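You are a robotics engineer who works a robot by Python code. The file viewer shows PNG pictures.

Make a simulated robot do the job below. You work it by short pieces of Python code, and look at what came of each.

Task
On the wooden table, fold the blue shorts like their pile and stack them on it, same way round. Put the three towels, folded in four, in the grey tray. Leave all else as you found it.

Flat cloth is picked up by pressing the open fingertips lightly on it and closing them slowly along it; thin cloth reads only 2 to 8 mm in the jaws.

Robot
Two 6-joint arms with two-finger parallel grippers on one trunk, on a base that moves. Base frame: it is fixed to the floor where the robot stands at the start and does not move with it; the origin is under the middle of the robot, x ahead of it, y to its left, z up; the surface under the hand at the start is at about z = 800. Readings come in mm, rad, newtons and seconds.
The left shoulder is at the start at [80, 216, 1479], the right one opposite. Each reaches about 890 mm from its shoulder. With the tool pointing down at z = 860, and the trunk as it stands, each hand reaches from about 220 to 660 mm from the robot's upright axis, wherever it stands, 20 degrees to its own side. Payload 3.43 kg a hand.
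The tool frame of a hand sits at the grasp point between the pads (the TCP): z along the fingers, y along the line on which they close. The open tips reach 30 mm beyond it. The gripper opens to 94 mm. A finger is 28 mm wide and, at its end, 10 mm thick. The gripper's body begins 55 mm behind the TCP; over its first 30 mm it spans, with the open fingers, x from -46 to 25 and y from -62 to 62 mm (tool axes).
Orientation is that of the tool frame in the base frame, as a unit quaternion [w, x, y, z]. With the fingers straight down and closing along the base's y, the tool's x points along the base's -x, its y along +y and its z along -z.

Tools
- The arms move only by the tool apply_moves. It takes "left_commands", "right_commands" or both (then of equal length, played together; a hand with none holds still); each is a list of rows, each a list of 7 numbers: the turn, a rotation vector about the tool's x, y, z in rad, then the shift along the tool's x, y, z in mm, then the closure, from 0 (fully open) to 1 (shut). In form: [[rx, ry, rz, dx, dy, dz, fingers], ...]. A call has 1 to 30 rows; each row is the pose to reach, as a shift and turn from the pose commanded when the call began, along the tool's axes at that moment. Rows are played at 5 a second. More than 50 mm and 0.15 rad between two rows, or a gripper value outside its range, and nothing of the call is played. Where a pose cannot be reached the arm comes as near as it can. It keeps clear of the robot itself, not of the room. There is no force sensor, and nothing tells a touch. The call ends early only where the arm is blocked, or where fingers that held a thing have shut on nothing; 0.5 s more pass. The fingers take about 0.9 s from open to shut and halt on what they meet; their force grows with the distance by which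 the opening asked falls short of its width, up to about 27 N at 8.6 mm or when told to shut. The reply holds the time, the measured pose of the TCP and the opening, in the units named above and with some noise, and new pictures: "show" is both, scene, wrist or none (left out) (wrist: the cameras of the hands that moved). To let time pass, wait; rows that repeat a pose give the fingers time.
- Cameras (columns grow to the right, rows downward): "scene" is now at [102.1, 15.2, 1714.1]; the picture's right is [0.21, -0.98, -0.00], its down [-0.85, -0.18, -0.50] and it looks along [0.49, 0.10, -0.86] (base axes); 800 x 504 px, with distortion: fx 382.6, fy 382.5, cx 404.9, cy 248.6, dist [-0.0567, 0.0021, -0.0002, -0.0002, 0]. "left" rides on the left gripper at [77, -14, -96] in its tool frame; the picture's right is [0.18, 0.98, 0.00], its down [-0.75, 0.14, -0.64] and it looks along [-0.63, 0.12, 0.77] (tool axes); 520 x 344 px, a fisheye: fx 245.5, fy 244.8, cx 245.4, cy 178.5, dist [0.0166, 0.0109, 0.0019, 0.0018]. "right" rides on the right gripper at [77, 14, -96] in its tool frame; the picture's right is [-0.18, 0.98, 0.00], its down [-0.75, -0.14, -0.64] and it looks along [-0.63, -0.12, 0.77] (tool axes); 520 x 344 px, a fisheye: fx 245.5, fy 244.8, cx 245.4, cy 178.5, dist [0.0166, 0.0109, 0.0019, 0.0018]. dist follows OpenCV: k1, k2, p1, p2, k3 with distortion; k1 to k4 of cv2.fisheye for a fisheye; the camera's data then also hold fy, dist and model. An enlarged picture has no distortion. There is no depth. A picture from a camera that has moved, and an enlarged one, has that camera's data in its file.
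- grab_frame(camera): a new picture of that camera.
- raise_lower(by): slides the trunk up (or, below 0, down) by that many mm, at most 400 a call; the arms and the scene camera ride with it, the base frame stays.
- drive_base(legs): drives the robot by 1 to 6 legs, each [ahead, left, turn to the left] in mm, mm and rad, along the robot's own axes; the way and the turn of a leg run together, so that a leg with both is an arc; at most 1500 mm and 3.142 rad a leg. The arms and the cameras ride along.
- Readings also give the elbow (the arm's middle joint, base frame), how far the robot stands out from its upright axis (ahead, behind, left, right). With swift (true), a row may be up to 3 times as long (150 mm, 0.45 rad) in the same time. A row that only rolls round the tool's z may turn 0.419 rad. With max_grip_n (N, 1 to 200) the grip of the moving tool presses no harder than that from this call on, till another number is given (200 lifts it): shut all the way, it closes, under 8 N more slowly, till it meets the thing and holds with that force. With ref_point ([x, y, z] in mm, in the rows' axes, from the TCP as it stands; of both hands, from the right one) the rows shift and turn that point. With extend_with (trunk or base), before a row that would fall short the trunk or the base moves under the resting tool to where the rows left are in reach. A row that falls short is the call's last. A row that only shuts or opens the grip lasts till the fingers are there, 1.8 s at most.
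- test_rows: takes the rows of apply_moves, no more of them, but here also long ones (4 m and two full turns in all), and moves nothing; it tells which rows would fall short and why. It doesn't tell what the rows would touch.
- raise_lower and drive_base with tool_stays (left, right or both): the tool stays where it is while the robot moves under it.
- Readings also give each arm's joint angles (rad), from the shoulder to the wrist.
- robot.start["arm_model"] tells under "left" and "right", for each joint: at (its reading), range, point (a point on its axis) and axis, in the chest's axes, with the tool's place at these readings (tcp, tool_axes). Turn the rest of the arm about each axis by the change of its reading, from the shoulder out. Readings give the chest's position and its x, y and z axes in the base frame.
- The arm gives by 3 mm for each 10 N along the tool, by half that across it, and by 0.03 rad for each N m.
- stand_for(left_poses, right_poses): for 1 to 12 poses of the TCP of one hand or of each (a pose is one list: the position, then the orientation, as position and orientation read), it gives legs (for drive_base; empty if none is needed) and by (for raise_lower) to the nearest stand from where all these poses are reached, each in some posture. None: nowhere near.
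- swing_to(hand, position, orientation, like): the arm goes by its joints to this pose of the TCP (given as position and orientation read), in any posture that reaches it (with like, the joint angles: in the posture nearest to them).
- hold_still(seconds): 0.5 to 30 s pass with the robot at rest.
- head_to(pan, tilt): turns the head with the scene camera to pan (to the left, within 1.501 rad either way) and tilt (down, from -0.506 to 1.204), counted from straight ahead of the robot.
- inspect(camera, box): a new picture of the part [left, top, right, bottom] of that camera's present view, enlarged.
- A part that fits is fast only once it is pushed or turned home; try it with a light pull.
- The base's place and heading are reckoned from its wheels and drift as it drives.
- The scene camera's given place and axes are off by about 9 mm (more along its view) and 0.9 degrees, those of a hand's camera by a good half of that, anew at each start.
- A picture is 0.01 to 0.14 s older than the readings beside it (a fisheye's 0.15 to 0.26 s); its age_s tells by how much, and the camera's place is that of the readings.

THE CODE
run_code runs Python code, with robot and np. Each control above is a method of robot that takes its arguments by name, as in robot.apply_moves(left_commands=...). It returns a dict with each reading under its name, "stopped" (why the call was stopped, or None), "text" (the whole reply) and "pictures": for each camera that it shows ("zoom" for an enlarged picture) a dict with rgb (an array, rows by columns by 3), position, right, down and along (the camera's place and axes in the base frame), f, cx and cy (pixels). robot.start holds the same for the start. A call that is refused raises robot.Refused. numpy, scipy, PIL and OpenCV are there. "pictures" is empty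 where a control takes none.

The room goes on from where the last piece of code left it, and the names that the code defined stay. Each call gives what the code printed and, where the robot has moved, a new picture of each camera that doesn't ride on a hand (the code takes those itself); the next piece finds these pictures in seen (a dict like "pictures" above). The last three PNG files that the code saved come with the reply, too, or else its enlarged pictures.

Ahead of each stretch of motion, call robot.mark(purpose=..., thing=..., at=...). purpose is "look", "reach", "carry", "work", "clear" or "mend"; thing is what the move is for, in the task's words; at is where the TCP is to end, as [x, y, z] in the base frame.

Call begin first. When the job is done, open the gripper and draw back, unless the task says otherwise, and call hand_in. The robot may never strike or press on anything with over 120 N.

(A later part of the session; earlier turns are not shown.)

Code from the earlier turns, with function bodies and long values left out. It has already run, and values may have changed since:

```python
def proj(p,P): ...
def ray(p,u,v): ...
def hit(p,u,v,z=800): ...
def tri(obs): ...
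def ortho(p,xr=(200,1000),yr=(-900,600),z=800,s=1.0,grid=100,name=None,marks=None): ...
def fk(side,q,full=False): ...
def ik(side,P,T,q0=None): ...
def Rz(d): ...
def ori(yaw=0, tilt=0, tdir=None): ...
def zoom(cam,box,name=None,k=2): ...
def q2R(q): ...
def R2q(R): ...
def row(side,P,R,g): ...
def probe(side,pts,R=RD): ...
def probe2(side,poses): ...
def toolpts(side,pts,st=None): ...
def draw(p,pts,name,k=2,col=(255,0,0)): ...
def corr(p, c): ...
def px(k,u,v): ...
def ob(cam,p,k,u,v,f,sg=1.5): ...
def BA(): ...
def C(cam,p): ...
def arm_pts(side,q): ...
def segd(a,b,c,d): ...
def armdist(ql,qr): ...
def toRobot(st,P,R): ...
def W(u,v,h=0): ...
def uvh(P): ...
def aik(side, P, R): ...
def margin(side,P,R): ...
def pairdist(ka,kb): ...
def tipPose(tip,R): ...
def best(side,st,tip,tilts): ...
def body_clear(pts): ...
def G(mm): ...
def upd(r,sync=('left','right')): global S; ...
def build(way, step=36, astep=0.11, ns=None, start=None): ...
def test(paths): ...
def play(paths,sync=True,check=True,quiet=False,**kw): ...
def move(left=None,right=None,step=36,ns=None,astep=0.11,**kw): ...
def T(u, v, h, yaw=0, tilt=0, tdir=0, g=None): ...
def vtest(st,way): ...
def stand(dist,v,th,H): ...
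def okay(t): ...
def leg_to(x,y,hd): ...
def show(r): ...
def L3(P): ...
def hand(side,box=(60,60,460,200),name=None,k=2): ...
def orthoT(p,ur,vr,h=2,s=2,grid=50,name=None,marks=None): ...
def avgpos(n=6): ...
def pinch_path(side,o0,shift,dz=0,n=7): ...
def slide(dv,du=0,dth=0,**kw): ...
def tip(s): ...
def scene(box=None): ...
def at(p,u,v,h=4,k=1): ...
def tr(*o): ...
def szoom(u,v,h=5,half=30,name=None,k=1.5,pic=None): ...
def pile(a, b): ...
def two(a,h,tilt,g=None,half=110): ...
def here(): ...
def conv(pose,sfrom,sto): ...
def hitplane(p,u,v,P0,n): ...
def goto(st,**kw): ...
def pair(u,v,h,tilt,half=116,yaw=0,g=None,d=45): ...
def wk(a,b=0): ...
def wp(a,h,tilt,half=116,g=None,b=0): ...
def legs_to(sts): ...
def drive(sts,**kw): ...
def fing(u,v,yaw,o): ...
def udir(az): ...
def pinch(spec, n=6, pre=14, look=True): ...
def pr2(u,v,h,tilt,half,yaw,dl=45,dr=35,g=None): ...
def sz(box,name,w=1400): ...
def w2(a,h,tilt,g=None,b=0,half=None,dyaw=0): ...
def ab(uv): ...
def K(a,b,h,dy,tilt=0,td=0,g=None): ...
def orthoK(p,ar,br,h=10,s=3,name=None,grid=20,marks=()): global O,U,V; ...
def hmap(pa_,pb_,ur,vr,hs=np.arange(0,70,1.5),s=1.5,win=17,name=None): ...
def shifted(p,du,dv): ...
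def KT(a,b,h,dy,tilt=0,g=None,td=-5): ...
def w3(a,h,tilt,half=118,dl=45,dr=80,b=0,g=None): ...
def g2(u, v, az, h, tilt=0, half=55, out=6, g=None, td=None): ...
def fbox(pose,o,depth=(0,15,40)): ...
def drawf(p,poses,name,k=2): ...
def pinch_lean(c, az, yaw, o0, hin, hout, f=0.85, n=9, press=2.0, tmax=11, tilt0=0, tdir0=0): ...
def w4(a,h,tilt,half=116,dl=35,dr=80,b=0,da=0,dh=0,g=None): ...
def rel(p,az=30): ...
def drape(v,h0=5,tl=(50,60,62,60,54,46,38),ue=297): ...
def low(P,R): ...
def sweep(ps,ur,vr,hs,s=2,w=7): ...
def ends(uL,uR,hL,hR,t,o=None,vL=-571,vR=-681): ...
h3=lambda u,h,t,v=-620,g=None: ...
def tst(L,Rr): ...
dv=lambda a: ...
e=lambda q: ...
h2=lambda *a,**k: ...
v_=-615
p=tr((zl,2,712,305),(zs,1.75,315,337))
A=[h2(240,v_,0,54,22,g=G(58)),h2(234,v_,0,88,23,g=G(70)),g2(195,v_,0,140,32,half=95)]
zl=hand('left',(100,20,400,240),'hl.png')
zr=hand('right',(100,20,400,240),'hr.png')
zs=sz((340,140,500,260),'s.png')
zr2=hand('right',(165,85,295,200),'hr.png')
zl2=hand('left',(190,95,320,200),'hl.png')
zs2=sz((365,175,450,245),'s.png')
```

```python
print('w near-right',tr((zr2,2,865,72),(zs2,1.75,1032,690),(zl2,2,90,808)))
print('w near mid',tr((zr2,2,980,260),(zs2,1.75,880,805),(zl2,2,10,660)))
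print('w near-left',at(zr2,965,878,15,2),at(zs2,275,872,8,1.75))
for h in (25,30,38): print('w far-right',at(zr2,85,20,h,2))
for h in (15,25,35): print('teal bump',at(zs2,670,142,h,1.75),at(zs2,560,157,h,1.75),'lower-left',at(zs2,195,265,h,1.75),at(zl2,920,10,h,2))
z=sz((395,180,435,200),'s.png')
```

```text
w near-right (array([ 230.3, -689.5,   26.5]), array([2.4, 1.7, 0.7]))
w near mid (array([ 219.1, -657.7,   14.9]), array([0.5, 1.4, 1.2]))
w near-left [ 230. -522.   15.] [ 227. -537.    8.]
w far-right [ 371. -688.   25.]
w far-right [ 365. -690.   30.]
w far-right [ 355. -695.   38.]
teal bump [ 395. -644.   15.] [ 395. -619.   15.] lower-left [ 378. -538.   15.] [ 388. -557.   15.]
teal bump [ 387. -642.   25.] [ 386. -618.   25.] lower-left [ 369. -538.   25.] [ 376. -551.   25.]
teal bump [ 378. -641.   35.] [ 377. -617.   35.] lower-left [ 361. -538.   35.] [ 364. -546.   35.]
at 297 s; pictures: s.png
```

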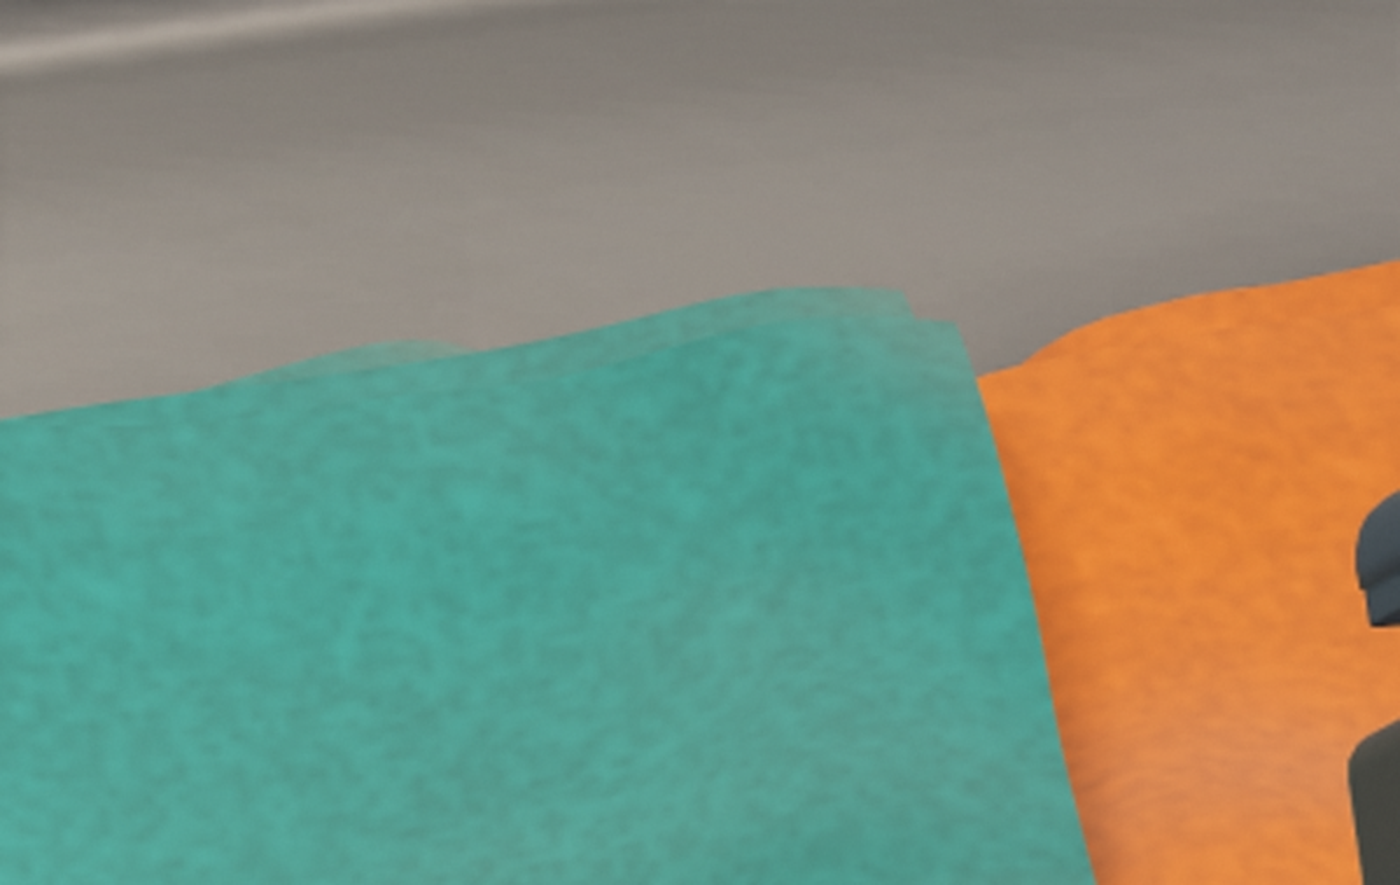

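```python
A=[(T(90,-400,200,-80,40,0,0.0),T(90,-800,210,80,40,0,0.0))]
robot.mark(purpose='clear',thing='towels in the grey tray',at=L3(A[-1][0][0]))
r=move(left=[a[0] for a in A],right=[a[1] for a in A],step=30)
r=robot.hold_still(seconds=1.0); upd(r)
zs=sz((340,135,540,275),'s.png'); z2=sz((360,250,600,430),'hl.png'); z3=hand('right',(0,0,520,344),'hr.png')
```

```text
left rows 6 uvh [  70.9 -400.4  223.3] err [ 0.1 -0.4  0.3] ang 0.006 open 94.1 t 299.0
right rows 6 uvh [  71.6 -800.   233.3] err [ 0.9 -0.1  0.3] ang 0.002 open 94.1 t 299.0
at 300 s; pictures: scene, s.png, hl.png, hr.png
```

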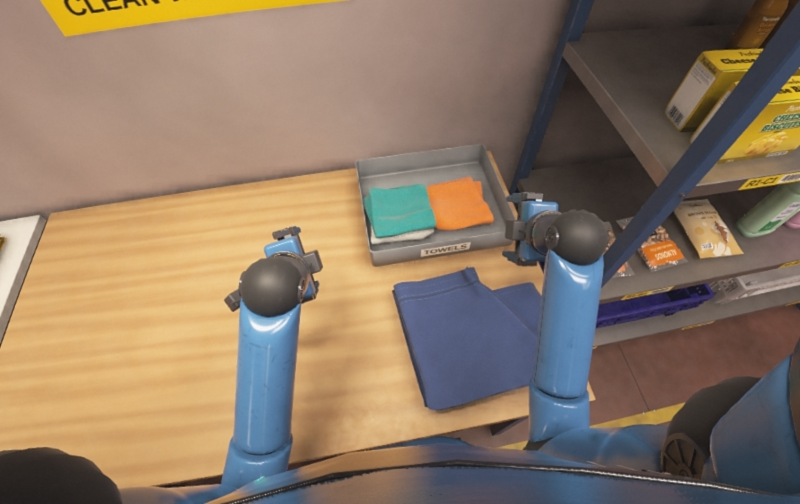

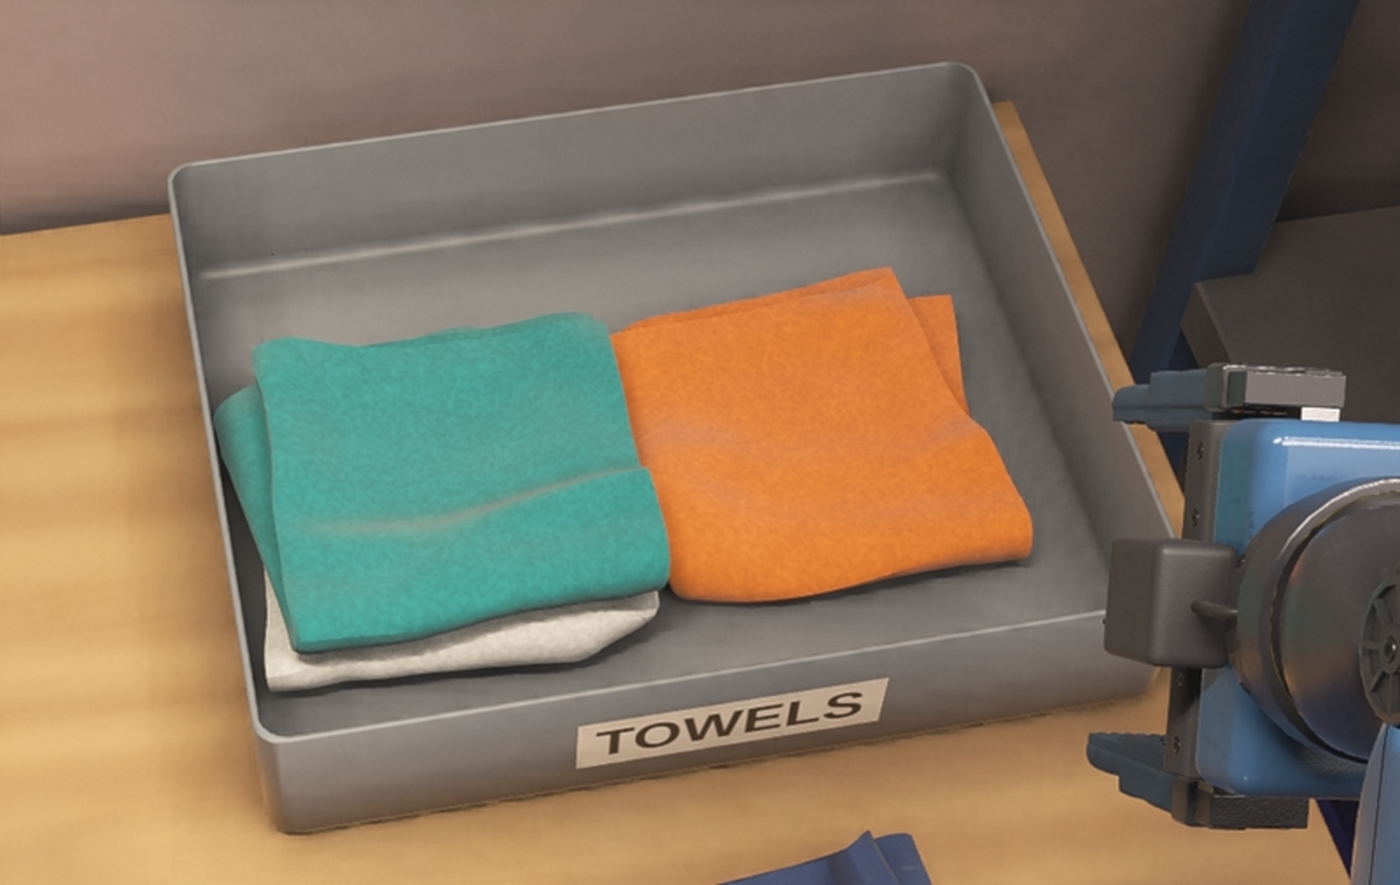

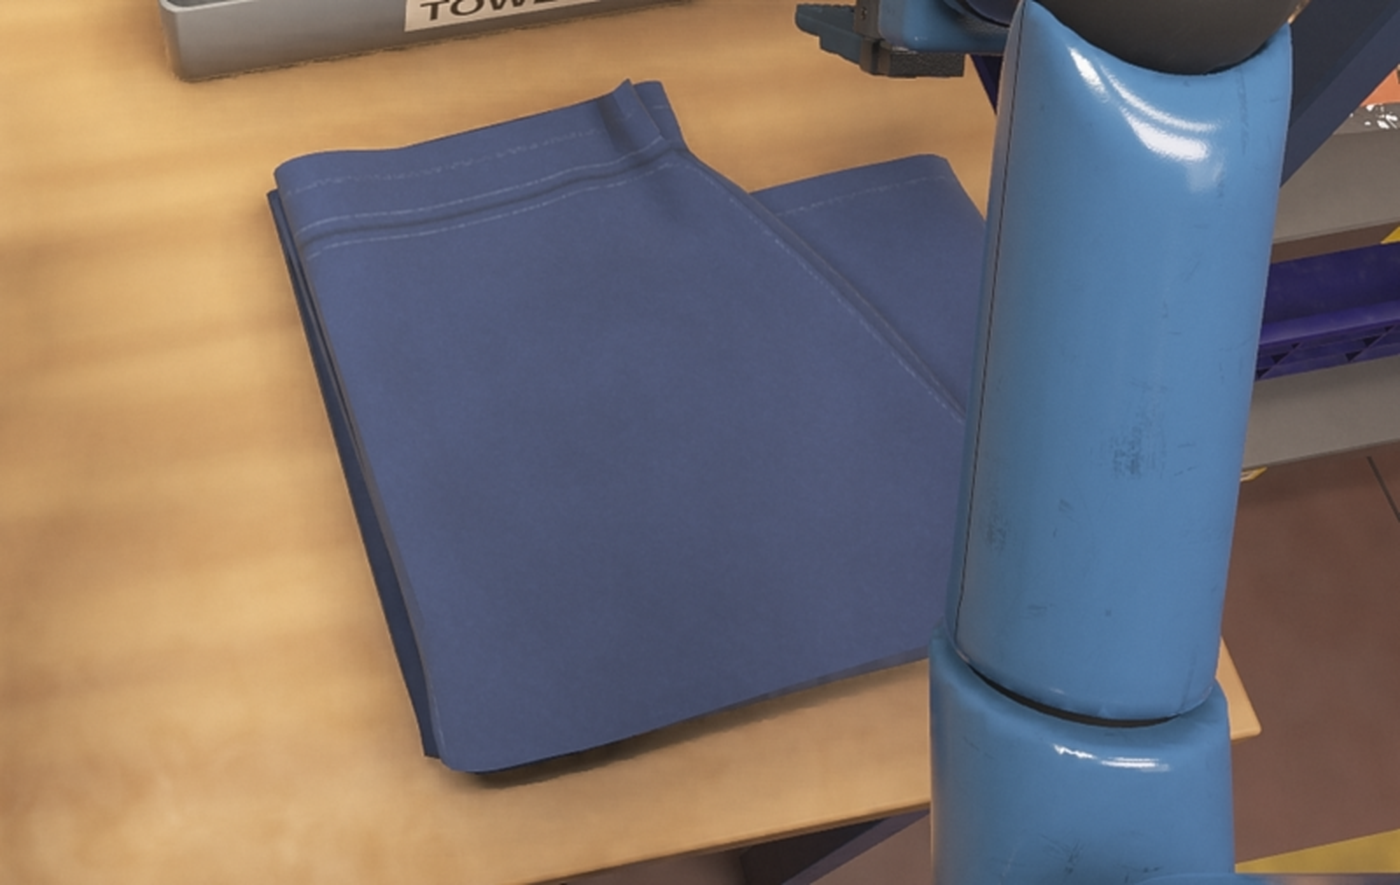

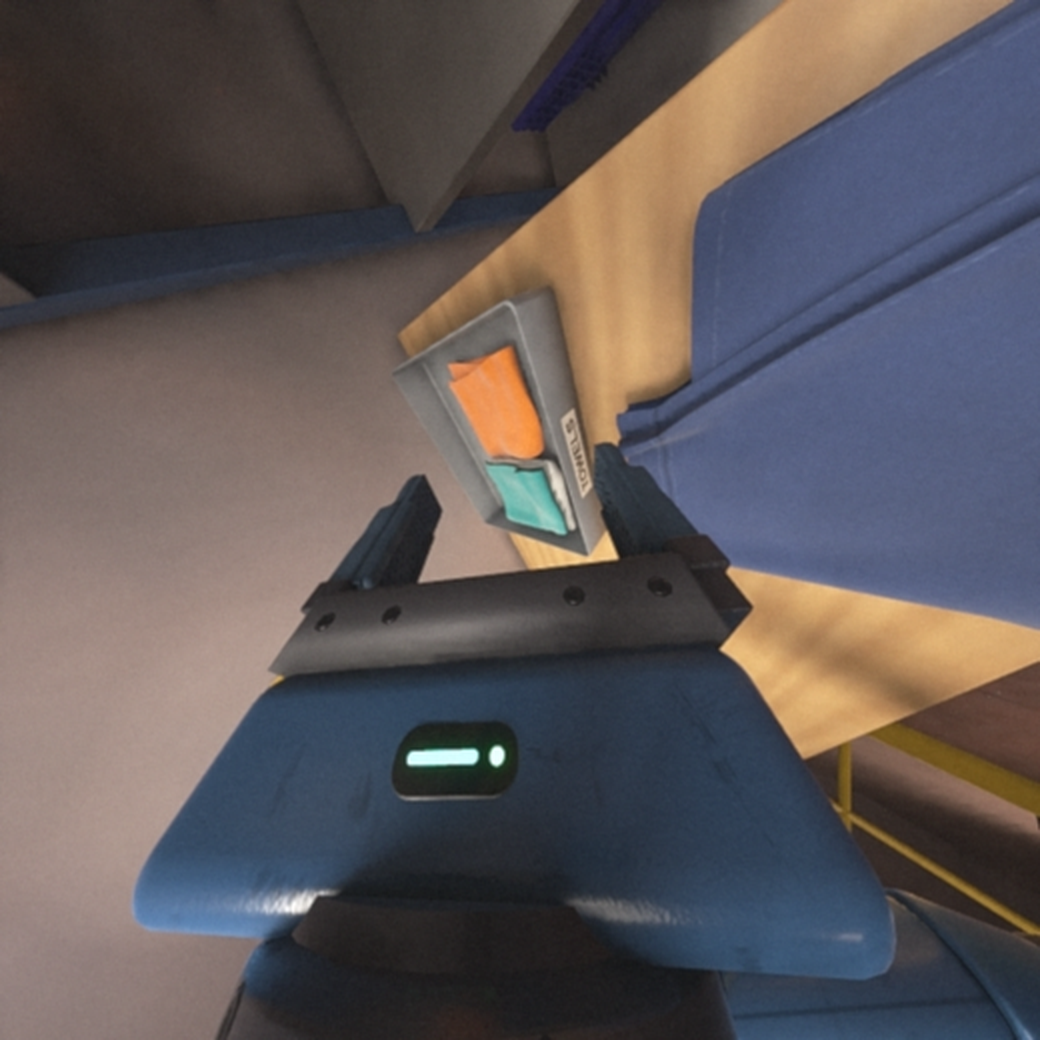

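Request:
hand_in()

```text
Handed in.
```

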